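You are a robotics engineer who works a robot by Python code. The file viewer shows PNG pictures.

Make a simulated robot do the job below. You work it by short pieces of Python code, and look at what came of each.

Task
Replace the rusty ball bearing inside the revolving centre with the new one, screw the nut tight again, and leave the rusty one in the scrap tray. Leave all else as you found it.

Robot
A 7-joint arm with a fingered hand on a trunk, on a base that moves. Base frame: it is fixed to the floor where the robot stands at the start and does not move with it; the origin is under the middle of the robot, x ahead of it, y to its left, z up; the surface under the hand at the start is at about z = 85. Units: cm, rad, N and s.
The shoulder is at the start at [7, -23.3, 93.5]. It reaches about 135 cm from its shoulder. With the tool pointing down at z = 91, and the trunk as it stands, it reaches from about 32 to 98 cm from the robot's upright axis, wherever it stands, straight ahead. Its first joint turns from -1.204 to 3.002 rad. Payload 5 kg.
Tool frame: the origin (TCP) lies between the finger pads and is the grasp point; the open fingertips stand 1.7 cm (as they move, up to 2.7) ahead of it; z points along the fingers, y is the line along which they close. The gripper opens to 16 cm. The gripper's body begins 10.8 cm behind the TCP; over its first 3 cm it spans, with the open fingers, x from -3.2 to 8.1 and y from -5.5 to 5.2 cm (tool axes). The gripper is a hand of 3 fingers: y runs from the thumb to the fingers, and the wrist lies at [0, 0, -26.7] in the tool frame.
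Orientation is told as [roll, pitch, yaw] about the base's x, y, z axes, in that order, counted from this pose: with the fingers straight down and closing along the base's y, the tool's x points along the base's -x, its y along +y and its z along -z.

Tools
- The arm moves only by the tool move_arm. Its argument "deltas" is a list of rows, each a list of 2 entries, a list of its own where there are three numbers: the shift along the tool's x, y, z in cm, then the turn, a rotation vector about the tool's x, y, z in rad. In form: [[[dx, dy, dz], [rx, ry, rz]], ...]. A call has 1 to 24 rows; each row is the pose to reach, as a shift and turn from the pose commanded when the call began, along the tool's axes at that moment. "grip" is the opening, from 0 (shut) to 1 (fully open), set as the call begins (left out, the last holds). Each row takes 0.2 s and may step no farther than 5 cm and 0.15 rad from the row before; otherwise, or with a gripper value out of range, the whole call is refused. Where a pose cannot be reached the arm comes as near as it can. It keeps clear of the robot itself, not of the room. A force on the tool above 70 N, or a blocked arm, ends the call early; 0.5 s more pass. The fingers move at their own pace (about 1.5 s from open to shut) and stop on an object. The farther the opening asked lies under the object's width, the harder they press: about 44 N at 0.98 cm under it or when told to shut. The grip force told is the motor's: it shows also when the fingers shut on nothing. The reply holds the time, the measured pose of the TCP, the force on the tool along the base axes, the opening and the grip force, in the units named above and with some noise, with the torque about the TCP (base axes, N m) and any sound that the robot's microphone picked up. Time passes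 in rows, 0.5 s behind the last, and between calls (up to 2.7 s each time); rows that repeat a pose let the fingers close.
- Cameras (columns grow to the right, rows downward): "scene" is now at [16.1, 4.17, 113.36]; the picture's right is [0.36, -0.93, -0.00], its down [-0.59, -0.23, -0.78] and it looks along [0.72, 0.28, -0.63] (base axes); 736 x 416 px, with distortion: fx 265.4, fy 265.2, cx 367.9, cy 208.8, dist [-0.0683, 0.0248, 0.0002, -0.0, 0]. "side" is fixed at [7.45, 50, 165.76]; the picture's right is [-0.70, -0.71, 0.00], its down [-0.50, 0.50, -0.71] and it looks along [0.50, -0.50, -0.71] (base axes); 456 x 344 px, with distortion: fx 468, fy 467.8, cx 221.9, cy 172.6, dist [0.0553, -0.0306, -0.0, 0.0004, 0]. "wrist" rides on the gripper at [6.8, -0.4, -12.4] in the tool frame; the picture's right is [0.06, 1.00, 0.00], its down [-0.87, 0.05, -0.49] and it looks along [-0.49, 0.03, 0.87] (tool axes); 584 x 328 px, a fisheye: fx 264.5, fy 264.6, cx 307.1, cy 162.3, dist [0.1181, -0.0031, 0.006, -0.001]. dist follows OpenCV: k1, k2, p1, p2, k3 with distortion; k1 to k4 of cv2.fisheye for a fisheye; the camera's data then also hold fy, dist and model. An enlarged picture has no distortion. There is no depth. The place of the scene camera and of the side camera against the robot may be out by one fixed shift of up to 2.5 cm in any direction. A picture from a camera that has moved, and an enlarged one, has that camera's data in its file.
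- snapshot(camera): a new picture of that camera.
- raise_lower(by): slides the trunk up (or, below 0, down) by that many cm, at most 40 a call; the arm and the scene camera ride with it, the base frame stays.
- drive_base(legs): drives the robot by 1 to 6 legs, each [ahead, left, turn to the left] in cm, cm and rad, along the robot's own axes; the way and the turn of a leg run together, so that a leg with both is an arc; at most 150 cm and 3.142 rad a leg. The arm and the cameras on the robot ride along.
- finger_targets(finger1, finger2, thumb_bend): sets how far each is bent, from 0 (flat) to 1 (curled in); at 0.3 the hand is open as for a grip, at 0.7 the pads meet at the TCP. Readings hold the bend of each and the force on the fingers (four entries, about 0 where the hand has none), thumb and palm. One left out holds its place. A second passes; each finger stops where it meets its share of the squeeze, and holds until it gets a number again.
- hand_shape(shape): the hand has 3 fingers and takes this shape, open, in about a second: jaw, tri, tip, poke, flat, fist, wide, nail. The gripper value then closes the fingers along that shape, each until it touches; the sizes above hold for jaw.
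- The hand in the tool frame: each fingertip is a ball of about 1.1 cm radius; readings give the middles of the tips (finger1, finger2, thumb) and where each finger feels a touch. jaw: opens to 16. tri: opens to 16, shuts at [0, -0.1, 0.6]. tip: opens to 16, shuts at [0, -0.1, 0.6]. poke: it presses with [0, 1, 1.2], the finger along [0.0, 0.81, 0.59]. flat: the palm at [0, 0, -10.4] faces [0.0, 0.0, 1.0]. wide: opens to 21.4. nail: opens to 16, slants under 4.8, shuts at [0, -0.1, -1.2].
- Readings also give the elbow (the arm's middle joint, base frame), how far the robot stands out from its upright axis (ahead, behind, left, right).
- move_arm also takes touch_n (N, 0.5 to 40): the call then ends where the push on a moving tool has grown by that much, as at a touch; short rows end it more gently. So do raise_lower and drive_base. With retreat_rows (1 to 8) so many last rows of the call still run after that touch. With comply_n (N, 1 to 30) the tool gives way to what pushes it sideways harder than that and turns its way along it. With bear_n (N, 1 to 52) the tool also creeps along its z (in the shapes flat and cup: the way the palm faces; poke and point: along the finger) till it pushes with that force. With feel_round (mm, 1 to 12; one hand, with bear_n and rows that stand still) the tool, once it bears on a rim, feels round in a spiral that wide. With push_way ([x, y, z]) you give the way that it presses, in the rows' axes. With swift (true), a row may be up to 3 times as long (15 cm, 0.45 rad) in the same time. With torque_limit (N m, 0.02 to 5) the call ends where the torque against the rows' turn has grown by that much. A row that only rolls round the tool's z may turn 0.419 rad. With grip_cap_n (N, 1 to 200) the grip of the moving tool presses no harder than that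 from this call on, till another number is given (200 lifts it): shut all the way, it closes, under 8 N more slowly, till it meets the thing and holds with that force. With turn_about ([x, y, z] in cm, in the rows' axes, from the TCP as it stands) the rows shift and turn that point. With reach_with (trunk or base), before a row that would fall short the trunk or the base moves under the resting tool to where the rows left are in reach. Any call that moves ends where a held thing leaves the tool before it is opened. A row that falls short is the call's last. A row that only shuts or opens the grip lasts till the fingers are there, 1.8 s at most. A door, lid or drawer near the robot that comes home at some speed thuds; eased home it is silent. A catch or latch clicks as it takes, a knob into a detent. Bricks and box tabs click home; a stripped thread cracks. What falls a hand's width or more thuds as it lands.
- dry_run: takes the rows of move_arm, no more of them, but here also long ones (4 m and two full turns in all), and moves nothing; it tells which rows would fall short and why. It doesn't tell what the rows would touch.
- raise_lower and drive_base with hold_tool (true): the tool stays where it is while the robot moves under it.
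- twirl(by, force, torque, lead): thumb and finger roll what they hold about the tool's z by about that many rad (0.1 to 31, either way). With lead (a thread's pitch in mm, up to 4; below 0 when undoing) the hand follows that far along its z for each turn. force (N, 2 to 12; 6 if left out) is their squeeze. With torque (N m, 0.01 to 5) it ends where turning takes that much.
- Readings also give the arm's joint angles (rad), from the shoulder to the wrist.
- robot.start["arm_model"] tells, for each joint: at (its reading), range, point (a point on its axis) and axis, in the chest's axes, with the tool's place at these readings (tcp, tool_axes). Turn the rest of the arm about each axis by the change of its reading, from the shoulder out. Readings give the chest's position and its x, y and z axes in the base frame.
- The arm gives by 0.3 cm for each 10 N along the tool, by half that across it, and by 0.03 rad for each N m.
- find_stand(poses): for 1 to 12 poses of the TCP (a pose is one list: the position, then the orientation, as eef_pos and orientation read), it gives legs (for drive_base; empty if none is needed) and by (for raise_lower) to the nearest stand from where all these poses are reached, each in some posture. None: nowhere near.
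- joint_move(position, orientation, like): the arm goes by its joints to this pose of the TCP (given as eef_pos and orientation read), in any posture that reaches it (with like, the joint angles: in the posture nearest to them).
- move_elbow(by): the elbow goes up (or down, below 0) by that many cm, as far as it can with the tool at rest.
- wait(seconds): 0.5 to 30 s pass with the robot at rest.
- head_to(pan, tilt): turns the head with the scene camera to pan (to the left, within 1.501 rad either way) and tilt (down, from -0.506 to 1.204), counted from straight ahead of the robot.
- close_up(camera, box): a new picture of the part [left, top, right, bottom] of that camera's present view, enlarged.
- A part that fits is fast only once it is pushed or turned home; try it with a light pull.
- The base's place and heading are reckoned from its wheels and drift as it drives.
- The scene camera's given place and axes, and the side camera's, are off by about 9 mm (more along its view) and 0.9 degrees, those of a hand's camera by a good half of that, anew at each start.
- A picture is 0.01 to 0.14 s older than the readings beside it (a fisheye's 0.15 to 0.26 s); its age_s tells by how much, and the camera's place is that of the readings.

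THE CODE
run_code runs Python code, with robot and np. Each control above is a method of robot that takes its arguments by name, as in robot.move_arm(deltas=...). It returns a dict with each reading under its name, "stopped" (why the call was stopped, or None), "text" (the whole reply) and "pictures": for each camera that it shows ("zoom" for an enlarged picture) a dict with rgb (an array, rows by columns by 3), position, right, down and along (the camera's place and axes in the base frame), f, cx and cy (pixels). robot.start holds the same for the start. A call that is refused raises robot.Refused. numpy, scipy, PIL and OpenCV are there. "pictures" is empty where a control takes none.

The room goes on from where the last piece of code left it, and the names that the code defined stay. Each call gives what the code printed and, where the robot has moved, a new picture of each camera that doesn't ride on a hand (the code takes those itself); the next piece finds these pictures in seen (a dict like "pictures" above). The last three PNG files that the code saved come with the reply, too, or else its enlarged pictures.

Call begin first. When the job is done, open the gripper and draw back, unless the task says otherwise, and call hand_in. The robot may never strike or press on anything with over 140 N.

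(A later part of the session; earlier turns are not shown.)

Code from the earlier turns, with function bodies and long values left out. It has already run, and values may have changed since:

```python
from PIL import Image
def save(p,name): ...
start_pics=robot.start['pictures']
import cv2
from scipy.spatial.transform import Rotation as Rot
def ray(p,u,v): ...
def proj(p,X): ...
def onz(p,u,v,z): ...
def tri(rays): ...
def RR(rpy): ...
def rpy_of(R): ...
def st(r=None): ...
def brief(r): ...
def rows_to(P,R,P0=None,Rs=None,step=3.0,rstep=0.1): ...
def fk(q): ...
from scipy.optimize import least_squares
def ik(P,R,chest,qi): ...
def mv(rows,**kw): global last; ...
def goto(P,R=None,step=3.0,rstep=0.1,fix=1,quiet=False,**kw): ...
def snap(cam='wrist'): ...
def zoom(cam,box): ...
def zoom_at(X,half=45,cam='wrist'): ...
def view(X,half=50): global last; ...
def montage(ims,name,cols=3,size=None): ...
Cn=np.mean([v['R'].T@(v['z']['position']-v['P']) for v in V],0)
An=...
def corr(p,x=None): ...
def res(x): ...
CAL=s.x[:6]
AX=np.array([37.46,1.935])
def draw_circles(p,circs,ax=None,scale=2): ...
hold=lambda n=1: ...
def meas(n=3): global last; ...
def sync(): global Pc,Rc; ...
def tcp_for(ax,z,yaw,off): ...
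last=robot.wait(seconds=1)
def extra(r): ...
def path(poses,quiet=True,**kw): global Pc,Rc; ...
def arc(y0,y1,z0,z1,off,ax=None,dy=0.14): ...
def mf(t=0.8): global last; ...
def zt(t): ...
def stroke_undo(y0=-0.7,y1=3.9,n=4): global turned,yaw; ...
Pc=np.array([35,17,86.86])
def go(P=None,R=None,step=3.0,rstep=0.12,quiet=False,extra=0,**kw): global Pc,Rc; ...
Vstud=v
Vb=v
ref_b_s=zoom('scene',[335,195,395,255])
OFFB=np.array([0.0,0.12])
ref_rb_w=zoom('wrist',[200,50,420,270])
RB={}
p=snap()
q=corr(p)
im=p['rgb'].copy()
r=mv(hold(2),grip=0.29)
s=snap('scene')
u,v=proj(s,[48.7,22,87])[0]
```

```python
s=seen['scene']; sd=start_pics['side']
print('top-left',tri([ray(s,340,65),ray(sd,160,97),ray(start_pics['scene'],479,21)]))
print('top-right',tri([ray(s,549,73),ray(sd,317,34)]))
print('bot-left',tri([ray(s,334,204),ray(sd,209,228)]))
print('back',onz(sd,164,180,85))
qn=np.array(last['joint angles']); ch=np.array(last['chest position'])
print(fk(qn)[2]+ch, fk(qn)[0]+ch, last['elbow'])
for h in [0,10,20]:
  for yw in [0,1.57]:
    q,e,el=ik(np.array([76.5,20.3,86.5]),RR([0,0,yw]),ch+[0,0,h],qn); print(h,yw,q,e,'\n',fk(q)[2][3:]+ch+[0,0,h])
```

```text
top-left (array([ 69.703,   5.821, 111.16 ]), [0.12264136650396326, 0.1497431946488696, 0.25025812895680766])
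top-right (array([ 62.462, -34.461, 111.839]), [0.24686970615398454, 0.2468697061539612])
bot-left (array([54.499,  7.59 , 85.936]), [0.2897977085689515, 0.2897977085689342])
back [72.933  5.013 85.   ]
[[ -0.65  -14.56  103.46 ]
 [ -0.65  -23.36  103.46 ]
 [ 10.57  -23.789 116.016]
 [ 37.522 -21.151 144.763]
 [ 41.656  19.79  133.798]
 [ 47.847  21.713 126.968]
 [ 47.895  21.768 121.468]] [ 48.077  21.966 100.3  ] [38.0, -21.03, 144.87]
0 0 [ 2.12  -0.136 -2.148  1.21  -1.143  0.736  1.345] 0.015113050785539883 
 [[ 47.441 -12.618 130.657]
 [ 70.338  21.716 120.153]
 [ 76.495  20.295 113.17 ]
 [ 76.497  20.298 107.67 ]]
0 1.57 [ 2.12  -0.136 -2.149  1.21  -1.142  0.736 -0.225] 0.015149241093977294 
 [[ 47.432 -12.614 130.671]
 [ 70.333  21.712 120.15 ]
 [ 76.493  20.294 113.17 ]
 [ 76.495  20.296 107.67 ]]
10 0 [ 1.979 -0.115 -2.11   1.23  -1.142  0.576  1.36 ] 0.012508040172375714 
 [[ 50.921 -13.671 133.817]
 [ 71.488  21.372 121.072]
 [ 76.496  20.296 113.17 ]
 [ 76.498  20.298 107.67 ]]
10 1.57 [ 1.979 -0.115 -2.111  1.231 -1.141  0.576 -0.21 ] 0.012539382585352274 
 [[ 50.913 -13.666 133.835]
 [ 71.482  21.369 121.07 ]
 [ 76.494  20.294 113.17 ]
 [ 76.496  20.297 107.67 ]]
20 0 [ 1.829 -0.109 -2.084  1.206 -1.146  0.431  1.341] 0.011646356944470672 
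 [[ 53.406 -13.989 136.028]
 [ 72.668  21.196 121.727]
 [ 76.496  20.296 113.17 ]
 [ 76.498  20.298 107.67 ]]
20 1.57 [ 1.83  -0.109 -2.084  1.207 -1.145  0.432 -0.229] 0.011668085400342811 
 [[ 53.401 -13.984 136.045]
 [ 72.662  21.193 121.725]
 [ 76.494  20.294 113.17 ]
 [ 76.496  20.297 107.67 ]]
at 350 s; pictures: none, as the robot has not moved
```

```python
mv(hold(2),grip=0.42)
go([60,22,100],RR([0,0,0]),step=2.5)
go([76.3,20.3,97],RR([0,0,0]),step=2.5); print(last['elbow'])
v1=view([76.5,20.3,86.3],40)
go([76.3,20.3,91],step=1.5,touch_n=8)
v2=view([76.5,20.3,86.3],50)
NB=np.array([76.5,20.3])
montage([draw_circles(corr(v['z']),[(2.1,86.3),(1.0,86.3)],ax=NB,scale=1) for v in (v1,v2)],'a.png',cols=2)
```

```text
t 352.2 pos [59.79, 21.95, 100.13] ori [0.003, -0.005, -0.003] F [0.9, -0.2, 0.0] M [0.01, -0.01, -0.03] w 6.69 gf 0.1 stop None
   cmd [ 60.  22. 100.] [-0.  0.  0.] err [-0.21 -0.05  0.13]
t 354.2 pos [76.03, 20.46, 97.03] ori [0.003, -0.005, -0.003] F [-0.4, 1.2, 0.1] M [0.01, -0.02, 0.01] w 6.69 gf 0.0 stop None
   cmd [76.3 20.3 97. ] [0. 0. 0.] err [-0.27  0.16  0.03]
[42.02, -10.41, 138.13]
t 357.6 pos [76.25, 20.07, 91.08] ori [0.001, -0.005, -0.003] F [0.3, 0.2, 0.2] M [-0.01, 0.03, 0.04] w 6.7 gf 0.0 stop None
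   cmd [76.3 20.3 91. ] [0. 0. 0.] err [-0.05 -0.23  0.08]
at 358 s; pictures: scene, side, a.png
```

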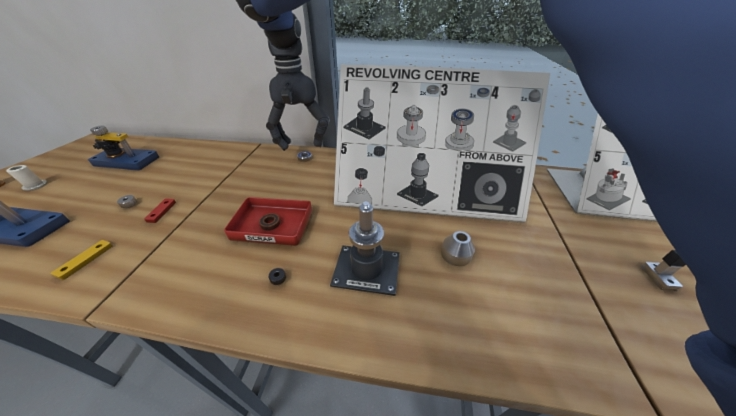

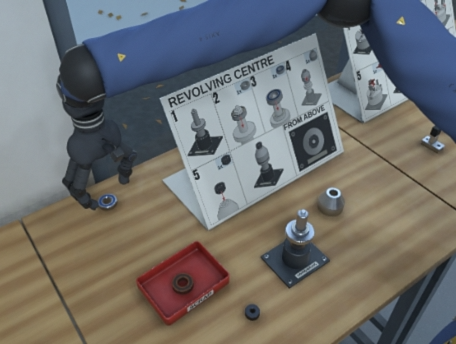

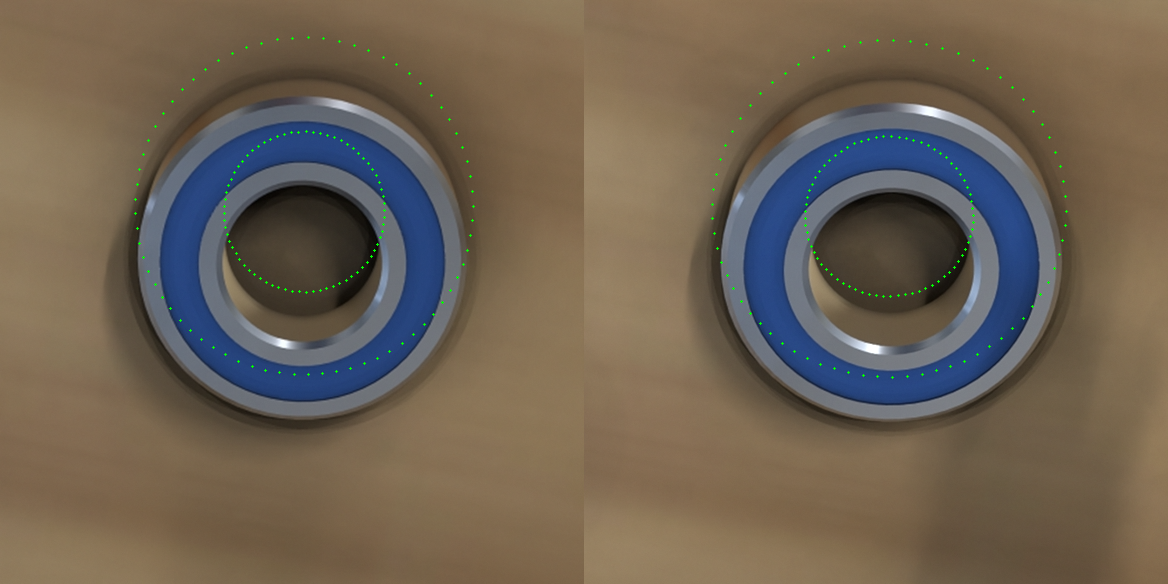

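```python
def blue_edges(p):
    im=cv2.GaussianBlur(p['rgb'].astype(np.float32),(0,0),1.0)
    m=((im[...,2]-im[...,0])/(im[...,2]+im[...,0]+1)>0.30).astype(np.uint8)
    m=cv2.morphologyEx(m,cv2.MORPH_OPEN,np.ones((3,3),np.uint8))
    cs,h=cv2.findContours(m,cv2.RETR_CCOMP,cv2.CHAIN_APPROX_NONE)
    cs=sorted(cs,key=cv2.contourArea,reverse=True)
    return [c[:,0].astype(float) for c in cs[:2]]
def circ_on_z(p,uv,z):
    X=np.array([onz(p,u,v,z) for u,v in uv])[:,:2]
    A=np.c_[2*X,np.ones(len(X))];s=np.linalg.lstsq(A,(X**2).sum(1),rcond=None)[0]
    r=np.sqrt(s[2]+s[0]**2+s[1]**2)
    return s[:2],r,np.std(np.linalg.norm(X-s[:2],axis=1))
for v in (v1,v2):
    q=corr(v['z'])
    for c in blue_edges(q):
        print([circ_on_z(q,c[::4],z) for z in (86.1,86.3)])
```

```text
[(array([77.238, 20.32 ]), np.float64(1.8039365142648922), np.float64(0.0034851349645370587)), (array([77.176, 20.316]), np.float64(1.788381478625843), np.float64(0.0034550832425669837))]
[(array([77.24 , 20.323]), np.float64(1.3333894779527504), np.float64(0.0035512762885795378)), (array([77.179, 20.32 ]), np.float64(1.321891888825093), np.float64(0.0035206542412984116))]
[(array([77.277, 20.38 ]), np.float64(1.801805619051915), np.float64(0.0036647442270626705)), (array([77.195, 20.372]), np.float64(1.780836361388641), np.float64(0.0036220942513066016))]
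[(array([77.283, 20.383]), np.float64(1.3334822204463899), np.float64(0.003739189212493766)), (array([77.2  , 20.376]), np.float64(1.3179632699147117), np.float64(0.0036956728524485142))]
at 358 s; pictures: none, as the robot has not moved
```

```python
NB=np.array([77.22,20.36])
last=robot.hand_shape(shape='nail')
r=mv(hold(2),grip=0.295); print(r['width'],r['fingertips'])
go(*tcp_for(NB,87.5,0,[0,0.12]),step=1.0,touch_n=5)
v=view([*NB,86.2],75); q=corr(v['z'])
c=circ_on_z(q,blue_edges(q)[0][::4],86.2); print(c, v['R'].T@(np.r_[c[0],86.2]-v['P']), last['fingertips'])
save(v['z'],'a.png')
s=snap('scene');u,v_=proj(s,[*NB,87])[0]; save(zoom('scene',[u-30,v_-20,u+30,v_+20]),'b.png')
```

```text
4.84 [[1.52, 3.41, -1.26], [-1.55, 3.36, -1.14], [0.02, -3.58, -1.2]]
t 363.8 pos [77.09, 20.12, 87.31] ori [0.001, -0.005, -0.003] F [0.3, 0.8, 0.1] M [0.04, 0.02, 0.0] w 4.84 gf 0.1 stop None
   cmd [77.22 20.24 87.5 ] [0. 0. 0.] err [-0.13 -0.12 -0.19]
(array([77.069, 20.223]), np.float64(1.7779721485853752), np.float64(0.0047573926193270975)) [0.037 0.1   1.11 ] [[1.52, 3.41, -1.26], [-1.55, 3.36, -1.14], [0.04, -3.52, -1.25]]
at 364 s; pictures: scene, side, a.png, b.png
```

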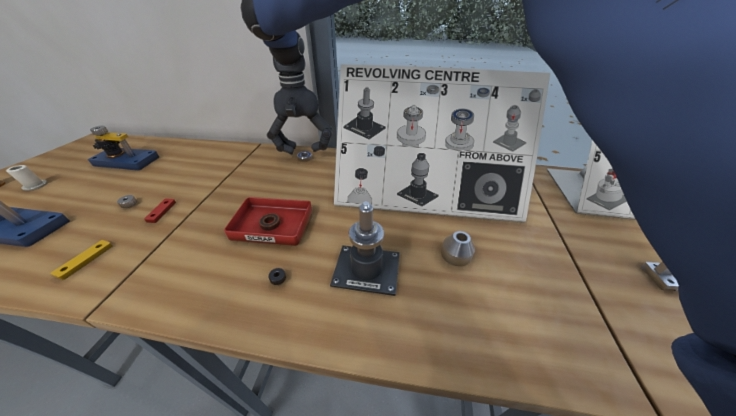

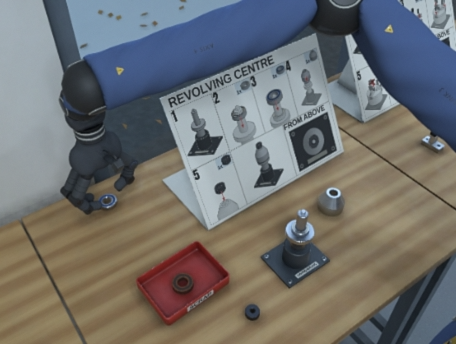

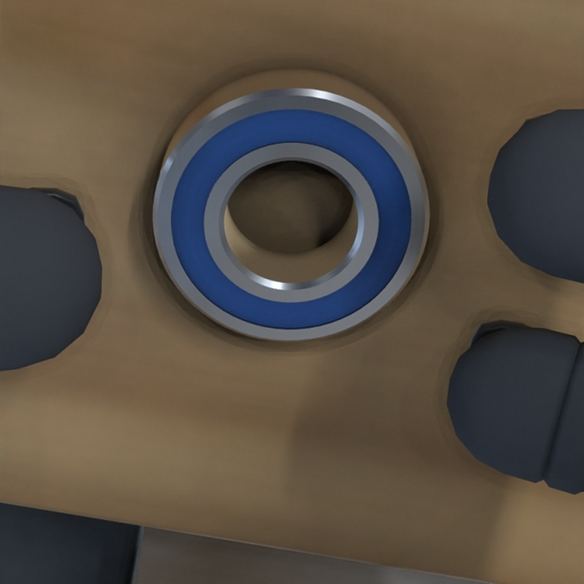

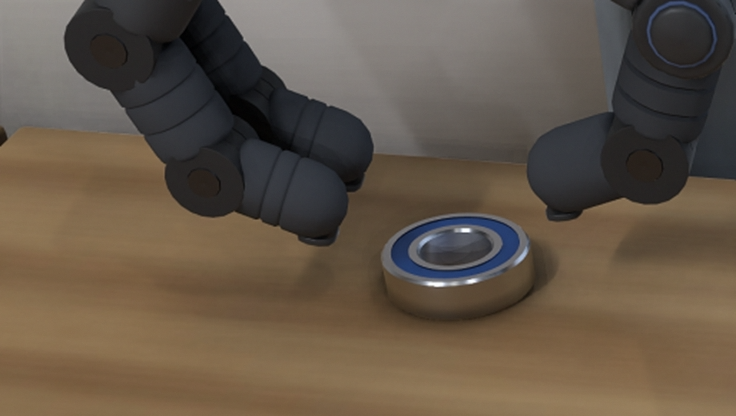

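```python
go(Pc-[0,0,3.3],step=0.25,touch_n=3); print(mf(),last['finger forces'],last['fingertips'],last.get('touch'))
v=view([*NB,86.2],75); q=corr(v['z'])
for z in [86.1,86.2,86.3]:
    c=circ_on_z(q,blue_edges(q)[0][::4],z); print(c, v['R'].T@(np.r_[c[0],z]-v['P']))
save(v['z'],'a.png')
s=snap('scene');u,v_=proj(s,[*NB,87])[0]; save(zoom('scene',[u-30,v_-20,u+30,v_+20]),'b.png')
```

```text
t 367.5 pos [77.04, 20.3, 84.89] ori [0.003, -0.005, -0.003] F [-0.4, -0.2, 1.5] M [0.08, -0.01, -0.01] w 4.8 gf 0.1 stop stopped in row 13: the force on the tool changed by as much as was asked; the commanded pose now lies on the row's line, as far along as the tool got
   cmd [77.22 20.24 84.89] [0. 0. 0.] err [-0.18  0.06  0.  ]
[-0.35  0.7   2.09] [1.5, 0.5, 0.0, 0.0, 0.1, 0.0] [[1.52, 3.41, -1.26], [-1.55, 3.36, -1.14], [0.05, -3.59, -1.25]] [[1.67, 2.81, -0.09], [-1.06, 2.93, -0.09], None]
(array([77.258, 20.311]), np.float64(1.8081371288359886), np.float64(0.0038918288831564793)) [-0.223  0.038 -1.209]
(array([77.202, 20.305]), np.float64(1.7919415078558052), np.float64(0.003856969477580571)) [-0.169  0.032 -1.309]
(array([77.147, 20.299]), np.float64(1.7757458868769591), np.float64(0.0038221100720044815)) [-0.114  0.027 -1.409]
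at 369 s; pictures: scene, side, a.png, b.png
```

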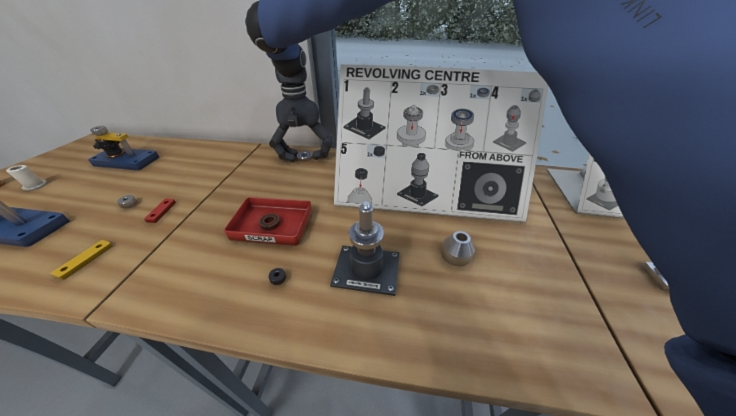

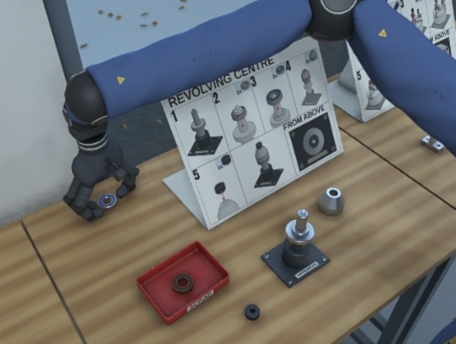

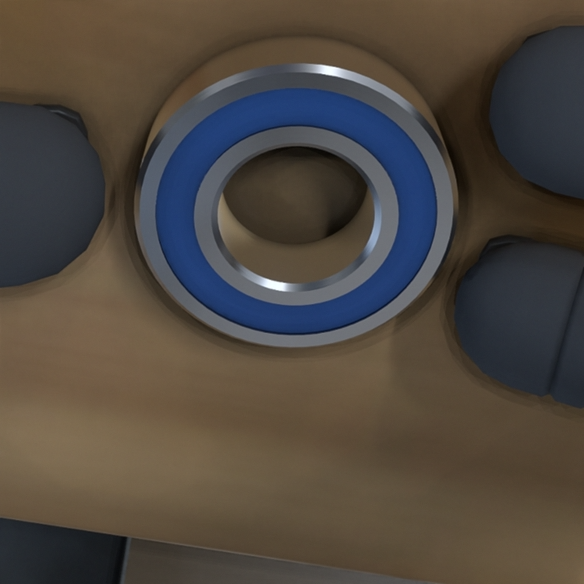

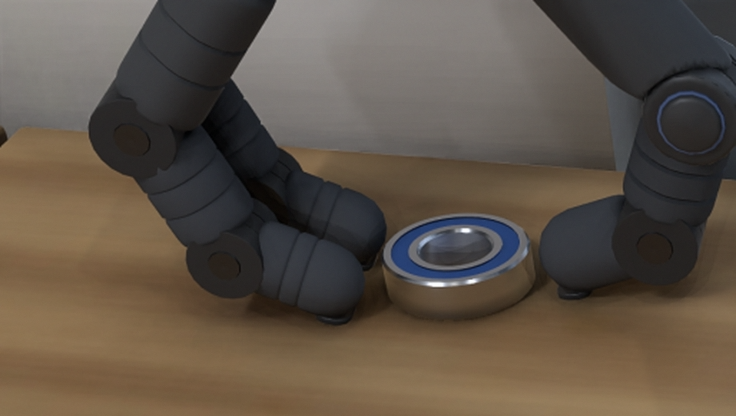

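```python
go(Pc+[0.08,0,0],quiet=True)
r=mv(hold(8),grip=0.0,grip_cap_n=6,bear_n=3); print(r['text'])
Pc[2]=st()[0][2]
r=mv(hold(3),grip=0.0,grip_cap_n=10); print(mf(),last['finger forces'],last['fingertips'],last.get('touch'))
go(Pc+[0,0,1.6],step=0.5); print(mf(),last['finger forces'],last['fingertips'],last.get('touch'))
v=view(Pc+[0,0,1.2],75); q=corr(v['z']); save(v['z'],'a.png')
s=snap('scene');u,v_=proj(s,[*NB,87.5])[0]; save(zoom('scene',[u-30,v_-20,u+30,v_+20]),'b.png')
```

```text
time: 371.1
eef_pos: [77.15, 20.09, 84.7]
orientation: [0.003, -0.007, -0.003]
wrist_force: [0.0, -0.7, 3.7]
mean force: [-0.11, -0.06, 2.56]
moment: [-0.01, 0.01, 0.01]
width: 3.31
grasp_force: 5.3
shape: nail
bend: [0.68, 0.67, 0.52]
finger forces: [2.8, 3.9, 0.0, 0.2, 6.4, 0.0]
fingertips: [[1.52, 2.57, -1.22], [-1.46, 2.54, -1.23], [-0.05, -2.95, -1.27]]
touch: [[1.34, 1.85, -0.95], [-1.0, 1.93, -0.91], [-0.1, -2.12, -1.13]]
joint angles: [2.149, -0.15, -2.222, 1.241, -1.03, 0.763, 1.419]
elbow: [46.59, -12.06, 131.65]
joints allow a turn about the tool's z of: [1.745, -4.712]
trunk travel left (down, up): [-42.4, 51.6]
robot x, y, heading: [-8.15, 0.28, -0.003]
stands out: [90.6, 28.0, 29.0, 31.3]
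chest position: [-7.31, -0.0, 103.39]
chest axes: [[1.0, 0.0002, -0.0048], [-0.0002, 1.0, 0.0007], [0.0048, -0.0007, 1.0]]
head pan, tilt: [0.0, 0.698]
[0.11 1.22 3.29] [5.6, 5.8, 0.0, 0.1, 9.0, 0.0] [[1.53, 2.49, -1.16], [-1.46, 2.54, -1.23], [-0.05, -2.95, -1.27]] [[1.32, 1.81, -0.92], [-1.0, 1.83, -0.73], [-0.15, -2.01, -1.19]]
t 374.0 pos [77.09, 20.19, 86.25] ori [0.003, -0.007, -0.003] F [-0.4, -0.4, -0.9] M [0.01, 0.03, 0.0] w 3.12 gf 9.7 stop None
   cmd [77.3  20.24 86.3 ] [0. 0. 0.] err [-0.21 -0.05 -0.05]
[ 0.2 -0.2 -1. ] [4.2, 4.8, 0.1, 0.0, 8.3, 0.1] [[1.53, 2.49, -1.16], [-1.46, 2.54, -1.23], [-0.05, -2.95, -1.27]] [[1.11, 1.75, -1.21], [-0.98, 1.92, -0.88], [-0.05, -1.92, -1.21]]
at 375 s; pictures: scene, side, a.png, b.png
```

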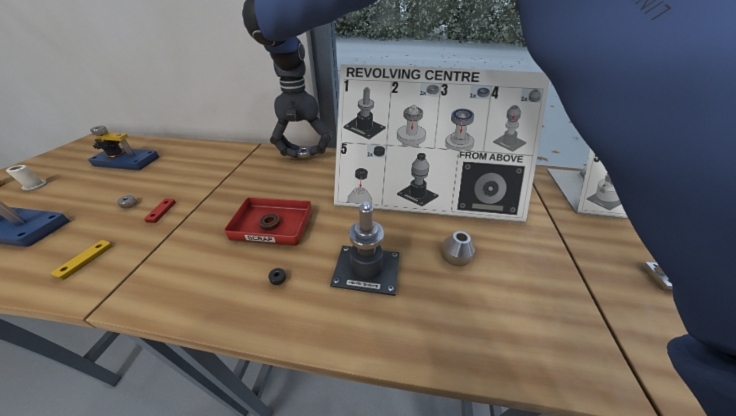

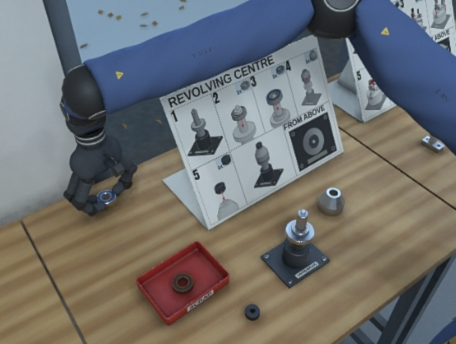

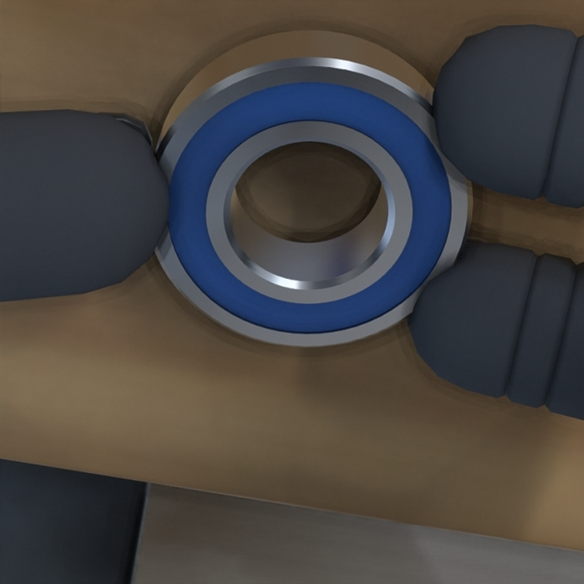

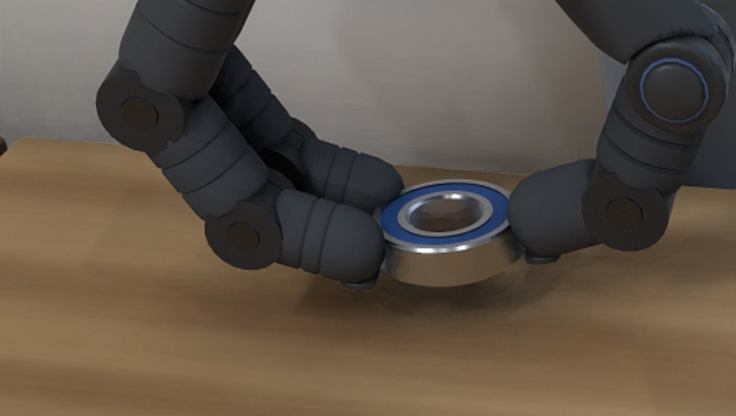

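```python
def toolcam(p):
    q=dict(p); q['position']=Cn+CAL[:3]
    A2=An@Rot.from_rotvec(CAL[3:6]).as_matrix(); q['right'],q['down'],q['along']=A2.T
    return q
def fit_ring(q,edges,radii,x0):
    rays=[np.array([ray(q,u,v)[1] for u,v in e]) for e in edges]; o=q['position']
    def f(x):
        n=np.array([x[3],x[4],1.]);n/=np.linalg.norm(n); out=[]
        for d,r in zip(rays,radii):
            t=((x[:3]-o)@n)/(d@n); X=o+d*t[:,None]
            out.append(np.linalg.norm(X-x[:3],axis=1)-r)
        return np.concatenate(out)
    s=least_squares(f,x0,loss='soft_l1',f_scale=0.005); return s.x,np.median(np.abs(s.fun))
BOXB=[232,97,382,247]
def inhand():
    z=zoom('wrist',BOXB); q=toolcam(z)
    e=[c[::3] for c in blue_edges(z)]
    x,err=fit_ring(q,e,[1.79,1.325],[0,0,-1.2,0,0]); print('in hand',x,round(err,4)); return z,x
z,x=inhand(); mf(4); z,x=inhand(); print(last['finger forces'],last['fingertips'])
q=toolcam(v2['z']); print(fit_ring(q,[c[::3] for c in blue_edges(q)],[1.79,1.325],[-1,0,4.8,0,0]), v2['R'].T@[0,0,-1])
```

```text
in hand [-0.048  0.138 -1.365 -0.003  0.003] 0.004
in hand [-0.05   0.134 -1.369  0.001  0.004] 0.0042
[4.3, 4.6, 0.0, 0.0, 8.5, 0.0] [[1.53, 2.49, -1.16], [-1.46, 2.54, -1.23], [-0.05, -2.95, -1.27]]
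(array([-1.061,  0.112,  4.727,  0.004, -0.003]), np.float64(0.00326587436784187)) [ 0.005 -0.001  1.   ]
at 379 s; pictures: scene, side, 471_zoom.png, 473_zoom.png
```

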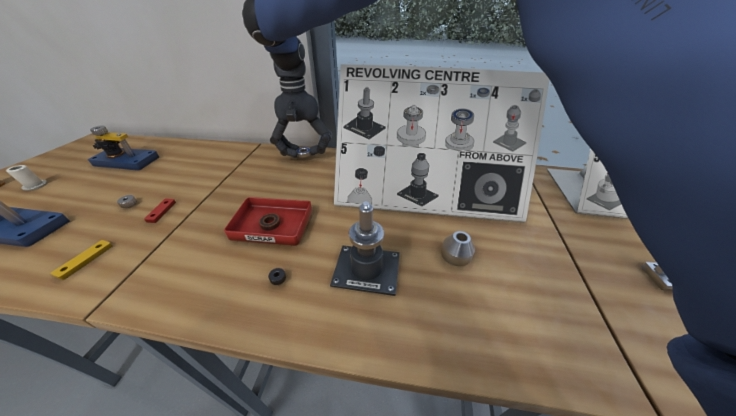

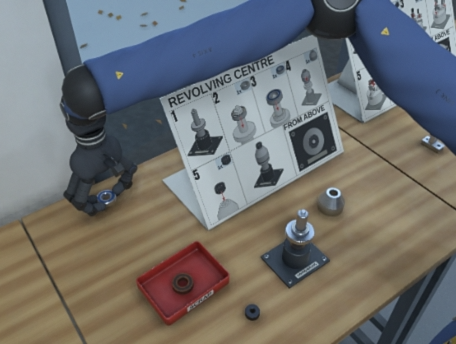

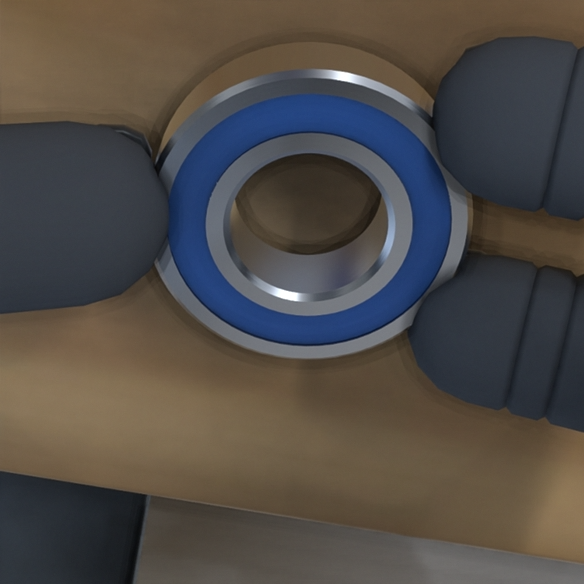

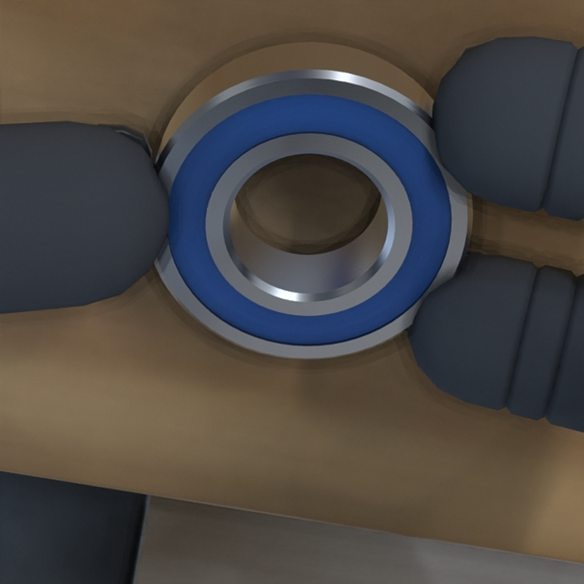

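```python
E=[]
go(Pc+[0,0,6],step=0.8,quiet=True); go([66,22,99],step=1.5,quiet=True); go([44,21,104],step=2,quiet=True); E.append(st()[0]-Pc)
go([38,12,104],step=1.5,quiet=True); E.append(st()[0]-Pc)
z,x=inhand(); OFFB2=x[:2].copy()
go(*tcp_for(AX,104,0,OFFB2),step=1.5); E.append(st()[0]-Pc)
go(*tcp_for(AX,102,0,OFFB2),step=0.7,touch_n=4); E.append(st()[0]-Pc)
print(np.array(E))
z,x=inhand(); save(zoom('wrist',[220,50,400,230]),'a.png')
save(zoom('scene',[335,175,395,235]),'b.png')
```

```text
in hand [-0.066  0.126 -1.371  0.009  0.011] 0.004
t 390.1 pos [37.14, 1.68, 103.97] ori [0.001, 0.002, -0.005] F [-0.1, 0.2, -1.4] M [0.0, -0.02, -0.03] w 3.14 gf 10.2 stop None
   cmd [ 37.394   1.809 104.   ] [0. 0. 0.] err [-0.254 -0.129 -0.03 ]
t 391.3 pos [37.1, 1.85, 101.91] ori [-0.003, 0.002, -0.005] F [0.3, -0.1, -0.8] M [0.04, 0.0, -0.02] w 3.14 gf 10.0 stop None
   cmd [ 37.394   1.809 102.   ] [0. 0. 0.] err [-0.294  0.041 -0.09 ]
[[-0.16   0.1    0.06 ]
 [-0.3   -0.13  -0.04 ]
 [-0.254 -0.129 -0.03 ]
 [-0.294  0.041 -0.09 ]]
in hand [-0.069  0.126 -1.372  0.01   0.012] 0.0043
at 391 s; pictures: scene, side, a.png, b.png
```

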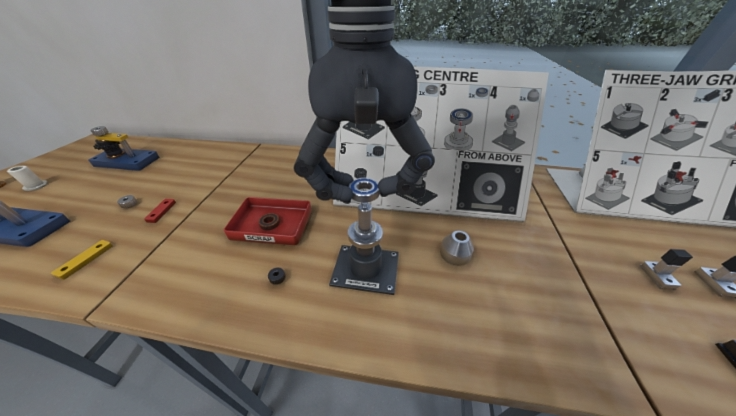

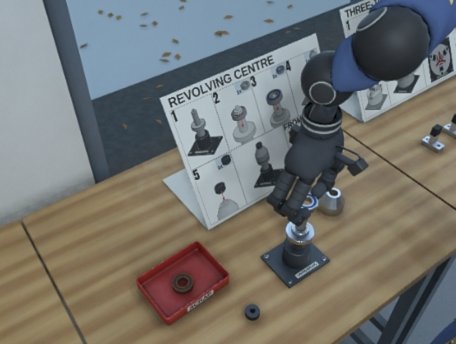

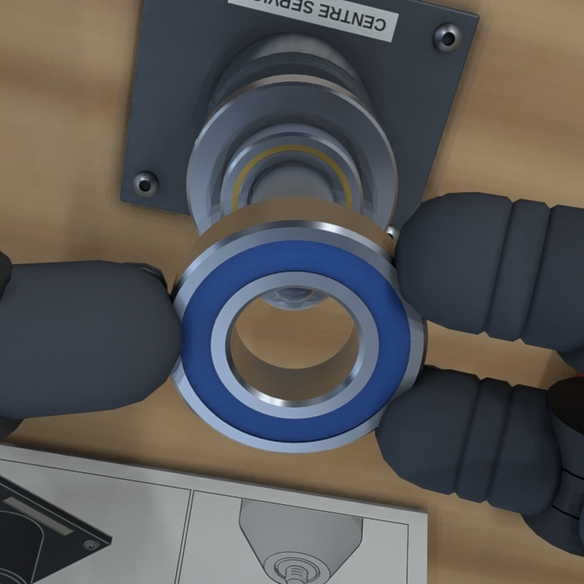

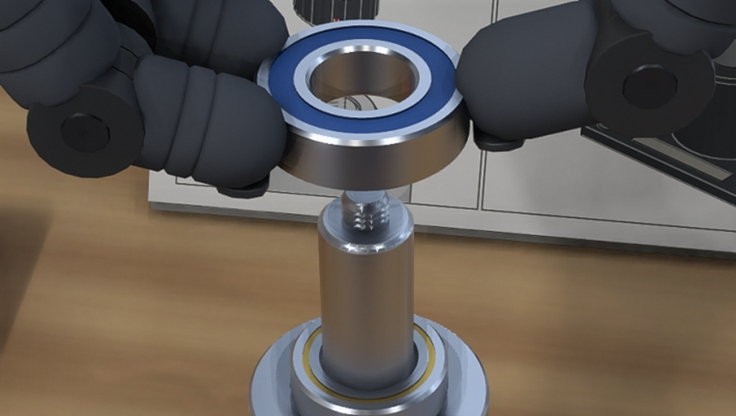

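```python
Pc=Pc+[-0.27,-0.04,-0.05]
go(*tcp_for(AX+[0.04,0],101.5,0,OFFB2),step=0.5)
go(*tcp_for(AX+[0.04,0],100.1,0,OFFB2),step=0.3,touch_n=2.5); print(mf())
z,x=inhand()
z=zoom('wrist',[220,50,400,230]); q=toolcam(z)
def yellow_pts(p):
    im=cv2.GaussianBlur(p['rgb'].astype(np.float32),(0,0),0.8)
    return im
save(z,'a.png'); ZZ=z
save(zoom('scene',[335,180,395,240]),'b.png')
```

```text
t 392.0 pos [37.36, 1.69, 101.67] ori [-0.003, 0.002, -0.005] F [0.5, 0.7, -1.2] M [-0.03, 0.02, -0.03] w 3.14 gf 10.3 stop None
   cmd [ 37.434   1.809 101.5  ] [0. 0. 0.] err [-0.074 -0.119  0.17 ]
t 393.4 pos [37.43, 1.69, 100.13] ori [-0.003, 0.002, -0.005] F [-0.8, -0.3, -0.2] M [0.03, -0.01, 0.03] w 3.14 gf 9.9 stop None
   cmd [ 37.434   1.809 100.1  ] [0. 0. 0.] err [-0.004 -0.119  0.03 ]
[ 0.    0.12 -0.64]
in hand [-0.07   0.127 -1.372  0.01   0.013] 0.0042
at 394 s; pictures: scene, side, a.png, b.png
```

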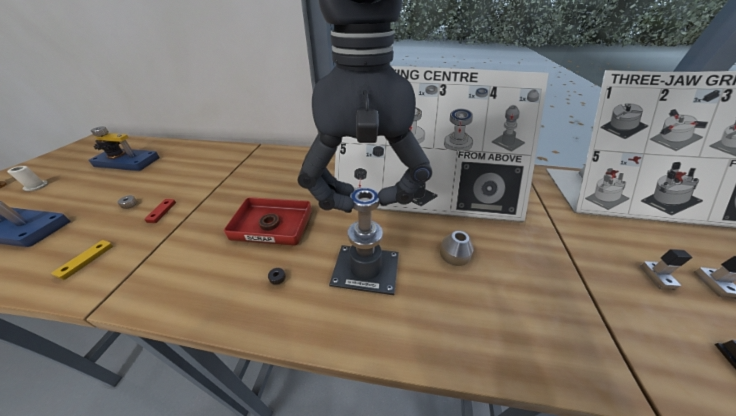

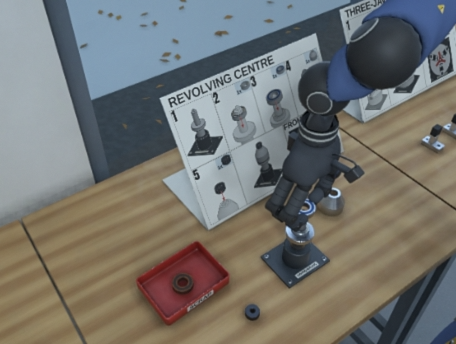

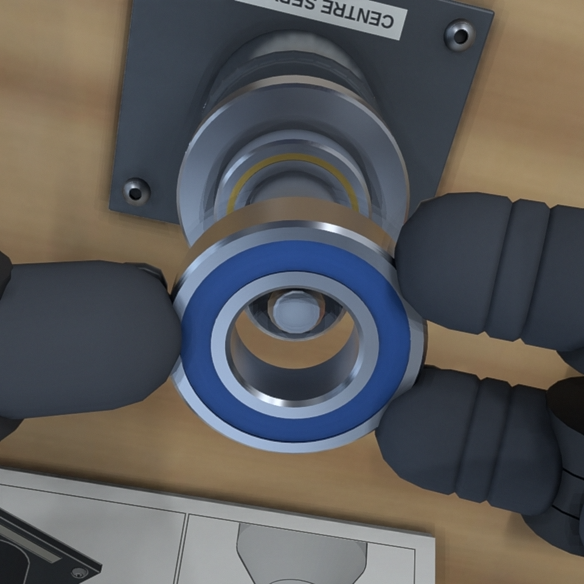

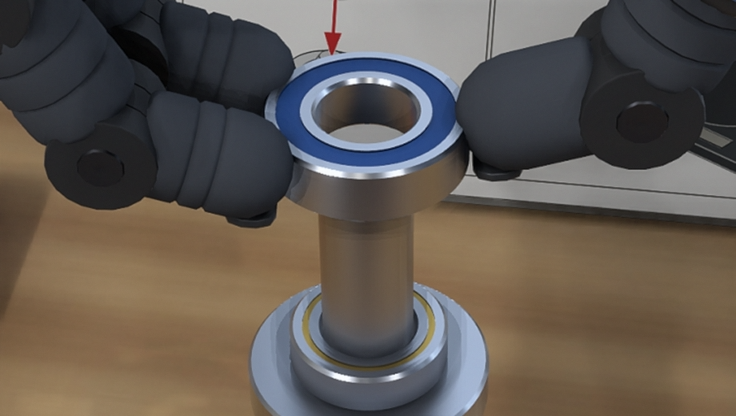

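```python
print(tri([ray(corr(Vstud['z']),301,231.5),ray(corr(Vb['z']),299,373.5)]))
for zs in [100.35,100.5,100.65]:
    print(zs,onz(corr(Vstud['z']),301,231.5,zs),onz(corr(Vb['z']),299,373.5,zs), onz(q,296,312,st()[0][2]-zs))
# rusty reference: stud in tool frame when the rusty bearing was concentric
q0_=toolcam(RB[99.9]); print('ref',onz(q0_,294,255,99.9-100.5), 'rusty centre',onz(q0_,296,238,-0.05))
im=draw_circles(q,[(1.0,-0.17),(1.0,-1.37),(0.95,0.45),(0.4,-0.37),(2.65,5.4)],ax=x[:2],scale=2); Image.fromarray(im).save('a.png')
```

```text
(array([ 37.58 ,   1.981, 100.188]), [0.029833172059734687, 0.02983317205973523])
100.35 [ 37.524   1.946 100.35 ] [ 37.421   2.005 100.35 ] [ 0.001  0.164 -0.21 ]
100.5 [ 37.472   1.941 100.5  ] [ 37.273   2.    100.5  ] [ 0.073  0.156 -0.36 ]
100.65 [ 37.42    1.937 100.65 ] [ 37.124   1.994 100.65 ] [ 0.146  0.148 -0.51 ]
ref [ 0.164  0.129 -0.6  ] rusty centre [ 0.292  0.169 -0.05 ]
at 394 s; pictures: a.png
```

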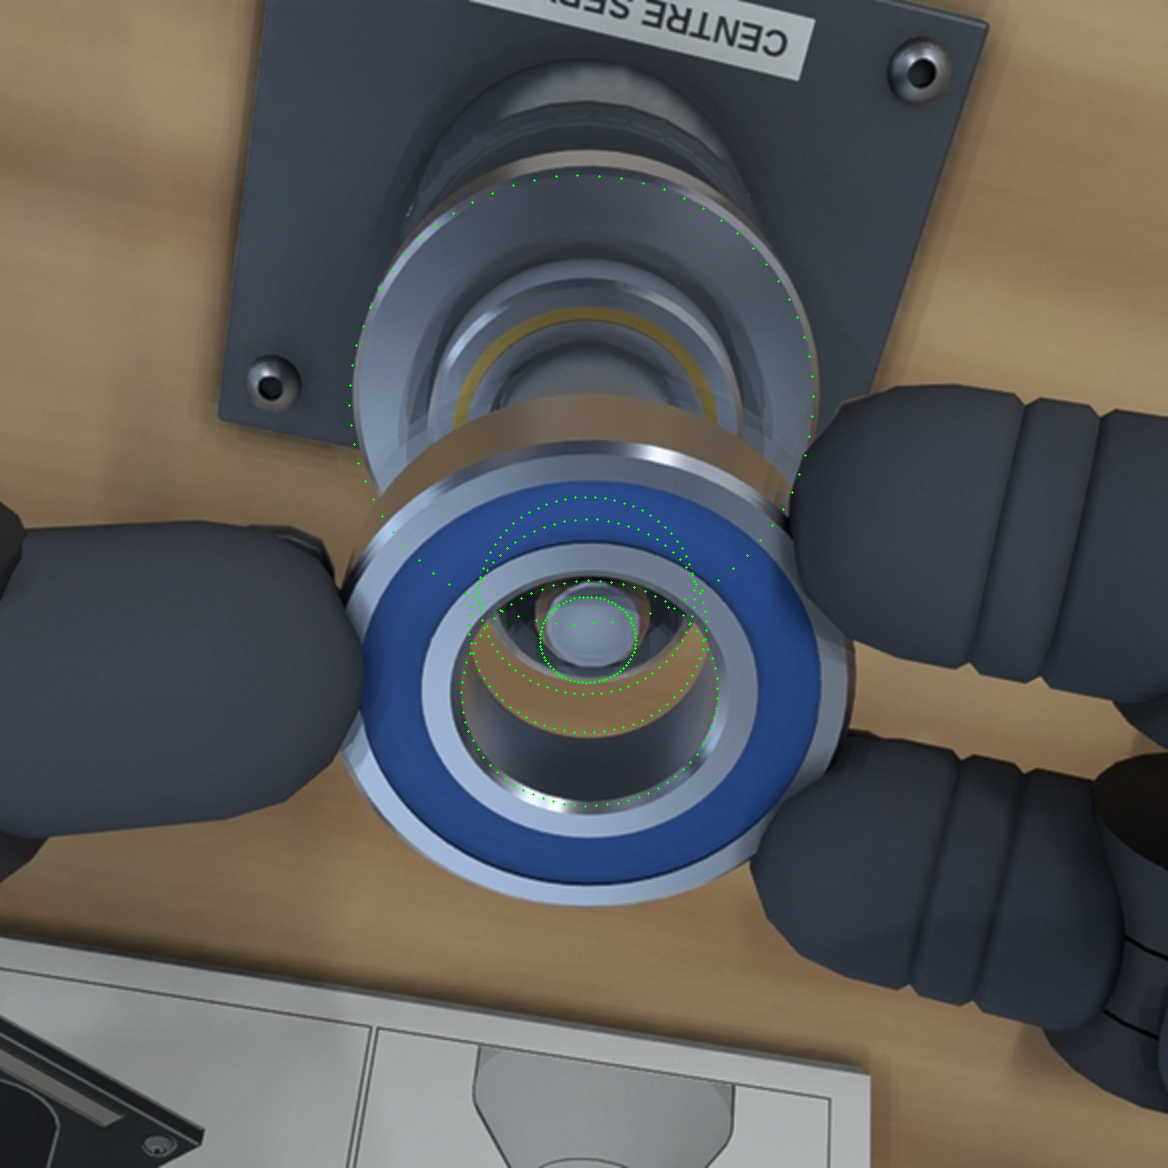

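```python
go(Pc+[0,0.03,0],quiet=True)
for zt_ in [99.5,99.1,98.7,98.2]:
    r=go([Pc[0],Pc[1],zt_],step=0.15,touch_n=2.5,quiet=True); print(Pc,st()[0],mf(0.6),r['stopped']); z,x=inhand()
    if r['stopped']: break
save(zoom('wrist',[220,50,400,230]),'a.png')
save(zoom('scene',[335,185,395,245]),'b.png')
```

```text
[37.434  1.839 99.5  ] [37.64  1.86 99.72] [ 0.26  0.28 -0.64] None
in hand [-0.07   0.127 -1.371  0.01   0.013] 0.0044
[37.434  1.839 99.1  ] [37.49  1.89 99.21] [-1.06 -0.48  0.64] None
in hand [-0.071  0.123 -1.394  0.036  0.008] 0.0036
[37.434  1.839 98.7  ] [37.49  1.7  98.8 ] [-1.39 -0.33 -0.02] None
in hand [-0.058  0.116 -1.398  0.066  0.024] 0.0034
[37.434  1.839 98.6  ] [37.53  1.64 98.6 ] [-2.36 -0.85 -0.85] stopped in row 3: the force on the tool changed by as much as was asked; the commanded pose now lies on the row's line, as far along as the tool got
in hand [-0.039  0.107 -1.386  0.064  0.031] 0.0036
at 401 s; pictures: scene, side, a.png, b.png
```

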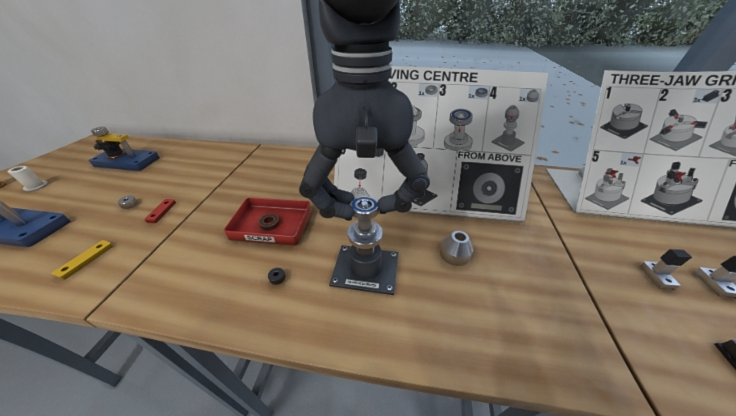

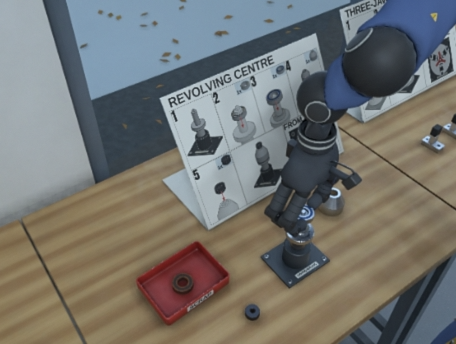

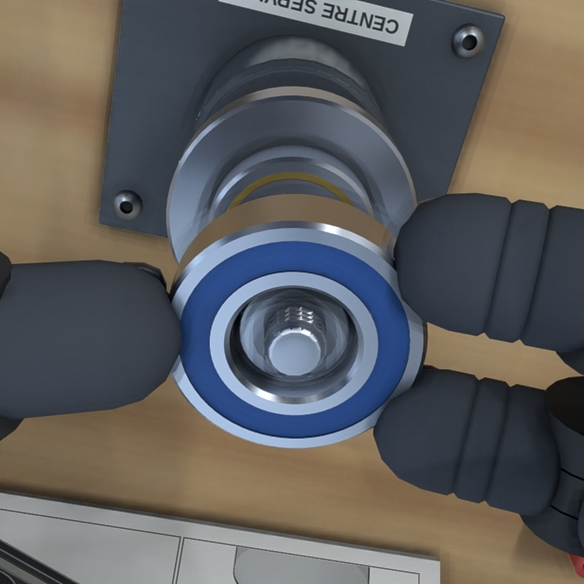

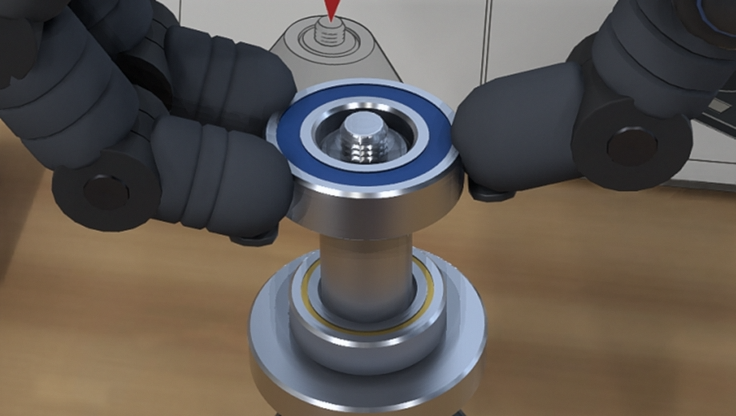

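```python
go(Pc+[-0.09,-0.03,0],quiet=True); print(mf(0.6))
for i in range(12):
    zt_=max(Pc[2]-0.4,95.0)
    r=go([Pc[0],Pc[1],zt_],step=0.15,touch_n=3,quiet=True); f=mf(0.6); print(Pc,st()[0],f,r['stopped'] and r['stopped'][:40]); z,x=inhand()
    if f[2]>1.2 or Pc[2]<95.1: break
    if np.linalg.norm(f[:2])>0.7: go(Pc+np.r_[np.clip(f[:2]*0.03,-.08,.08),0],quiet=True)
save(zoom('wrist',[220,50,400,230]),'a.png')
montage([ref_b_s,zoom('scene',[335,195,395,255])],'b.png',cols=2)
```

```text
[-1.47 -0.98 -0.45]
[37.344  1.809 98.2  ] [37.46  1.76 98.21] [-0.67  0.27 -0.29] None
in hand [-0.043  0.119 -1.379  0.048  0.028] 0.0034
[37.324  1.817 97.8  ] [37.46  1.86 97.86] [-0.03 -0.53 -0.83] None
in hand [-0.055  0.118 -1.368  0.016  0.019] 0.0036
[37.324  1.817 97.43 ] [37.44  1.73 97.43] [ 3.1  -0.3   0.26] stopped in row 3: the force on the tool 
in hand [-0.079  0.126 -1.375 -0.001  0.019] 0.0052
[37.404  1.808 97.03 ] [37.46  1.7  96.92] [-0.21  0.41 -0.76] None
in hand [-0.075  0.13  -1.316  0.01   0.025] 0.0114
[37.404  1.808 96.63 ] [37.43  1.79 96.51] [-0.36  0.14 -0.54] None
in hand [-0.082  0.127 -1.297  0.013  0.021] 0.0219
[37.404  1.808 96.23 ] [37.45  1.74 96.15] [-0.09  0.01 -0.69] None
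in hand [-0.088  0.124 -1.276  0.016  0.018] 0.0376
[37.404  1.808 95.84 ] [37.54  1.86 95.84] [-0.77  0.3  -0.86] stopped in row 3: the force on the tool 
in hand [-0.076  0.126 -1.265  0.02   0.016] 0.042
[37.381  1.817 95.63 ] [37.46  1.76 95.64] [-1.14  0.28 -1.18] stopped in row 3: the force on the tool 
in hand [-0.075  0.124 -1.248  0.016  0.014] 0.0471
[37.347  1.825 95.5  ] [37.36  1.77 95.5 ] [-0.31 -0.63  0.55] stopped in row 3: the force on the tool 
in hand [-0.109  0.168 -1.105  0.066  0.04 ] 0.2105
[37.337  1.806 95.48 ] [37.35  1.77 95.48] [-0.36 -0.49  1.02] stopped in row 3: the force on the tool 
in hand [-0.103  0.166 -1.23   0.016  0.04 ] 0.081
[37.337  1.806 95.47 ] [37.35  1.77 95.47] [-0.2   0.07  1.15] stopped in row 3: the force on the tool 
in hand [-0.105  0.167 -1.235  0.018  0.04 ] 0.083
[37.337  1.806 95.47 ] [37.35  1.77 95.47] [-0.52 -0.24  1.31] stopped in row 3: the force on the tool 
in hand [-0.112  0.17  -1.222  0.016  0.044] 0.0917
at 424 s; pictures: scene, side, a.png, b.png
```

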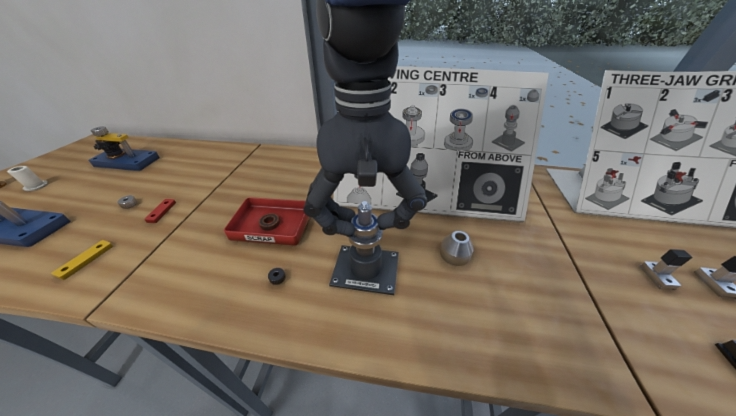

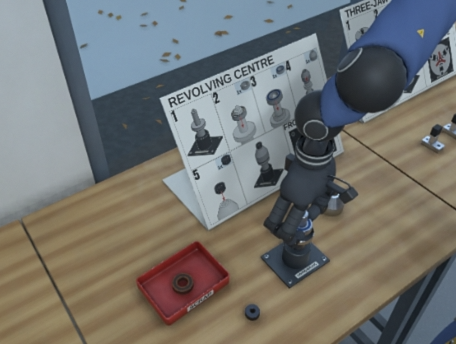

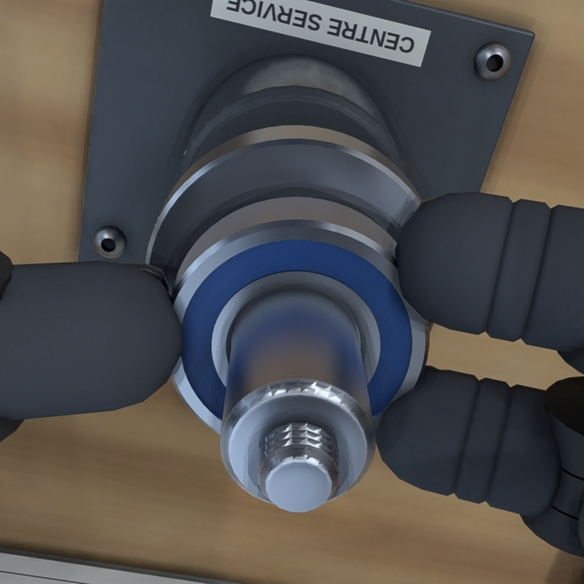

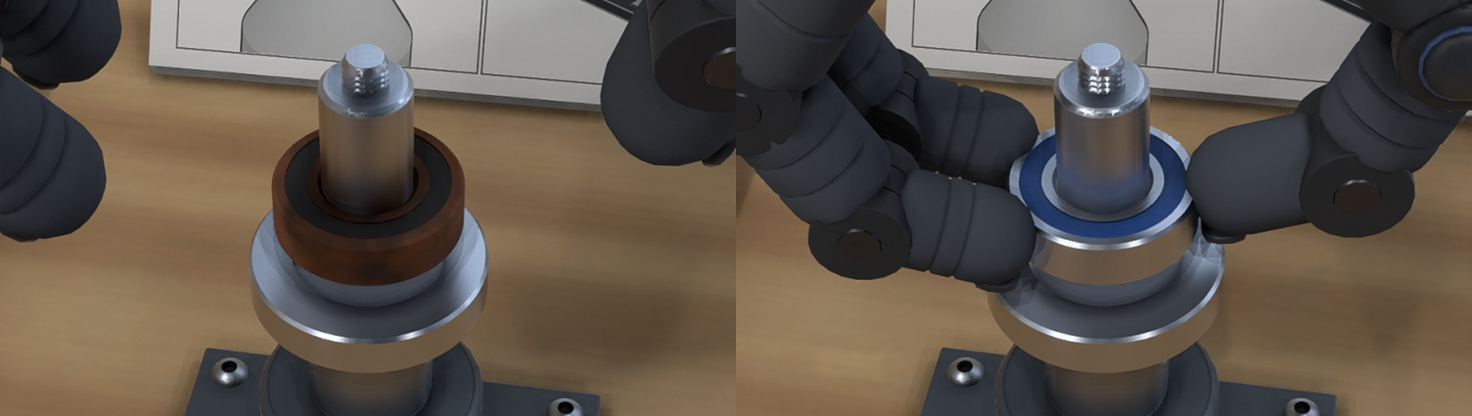

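```python
r=mv(hold(3),grip=0.29,grip_cap_n=18); print(r['width'],r['finger forces'],r['fingertips'],extra(r))
go([Pc[0],Pc[1],98.5],step=0.6,touch_n=4)
go([Pc[0],Pc[1],105],step=2)
montage([ref_b_s,zoom('scene',[335,195,395,255])],'b.png',cols=2)
v=view([*AX,97],50); save(v['z'],'a.png')
last=robot.hand_shape(shape='tip'); r=mv(hold(2),grip=0.5); print(r['fingertips'])
```

```text
4.77 [0.0, 0.0, 0.0, 0.0, 0.0, 0.0] [[1.49, 3.39, -1.15], [-1.45, 3.47, -1.27], [0.02, -3.54, -1.45]] []
t 427.0 pos [37.37, 1.79, 98.42] ori [-0.003, 0.0, -0.005] F [-0.5, 0.2, 0.2] M [0.02, 0.03, -0.03] w 4.77 gf 0.0 stop None
   cmd [37.337  1.806 98.5  ] [0. 0. 0.] err [ 0.033 -0.016 -0.08 ]
t 428.1 pos [37.26, 1.66, 104.85] ori [-0.002, 0.0, -0.005] F [0.1, -0.1, 0.2] M [0.01, -0.02, 0.0] w 4.77 gf 0.1 stop None
   cmd [ 37.337   1.806 105.   ] [0. 0. 0.] err [-0.077 -0.146 -0.15 ]
[[1.5, 4.98, 0.77], [-1.5, 5.02, 0.51], [0.02, -5.42, 0.54]]
at 432 s; pictures: scene, side, b.png, a.png
```

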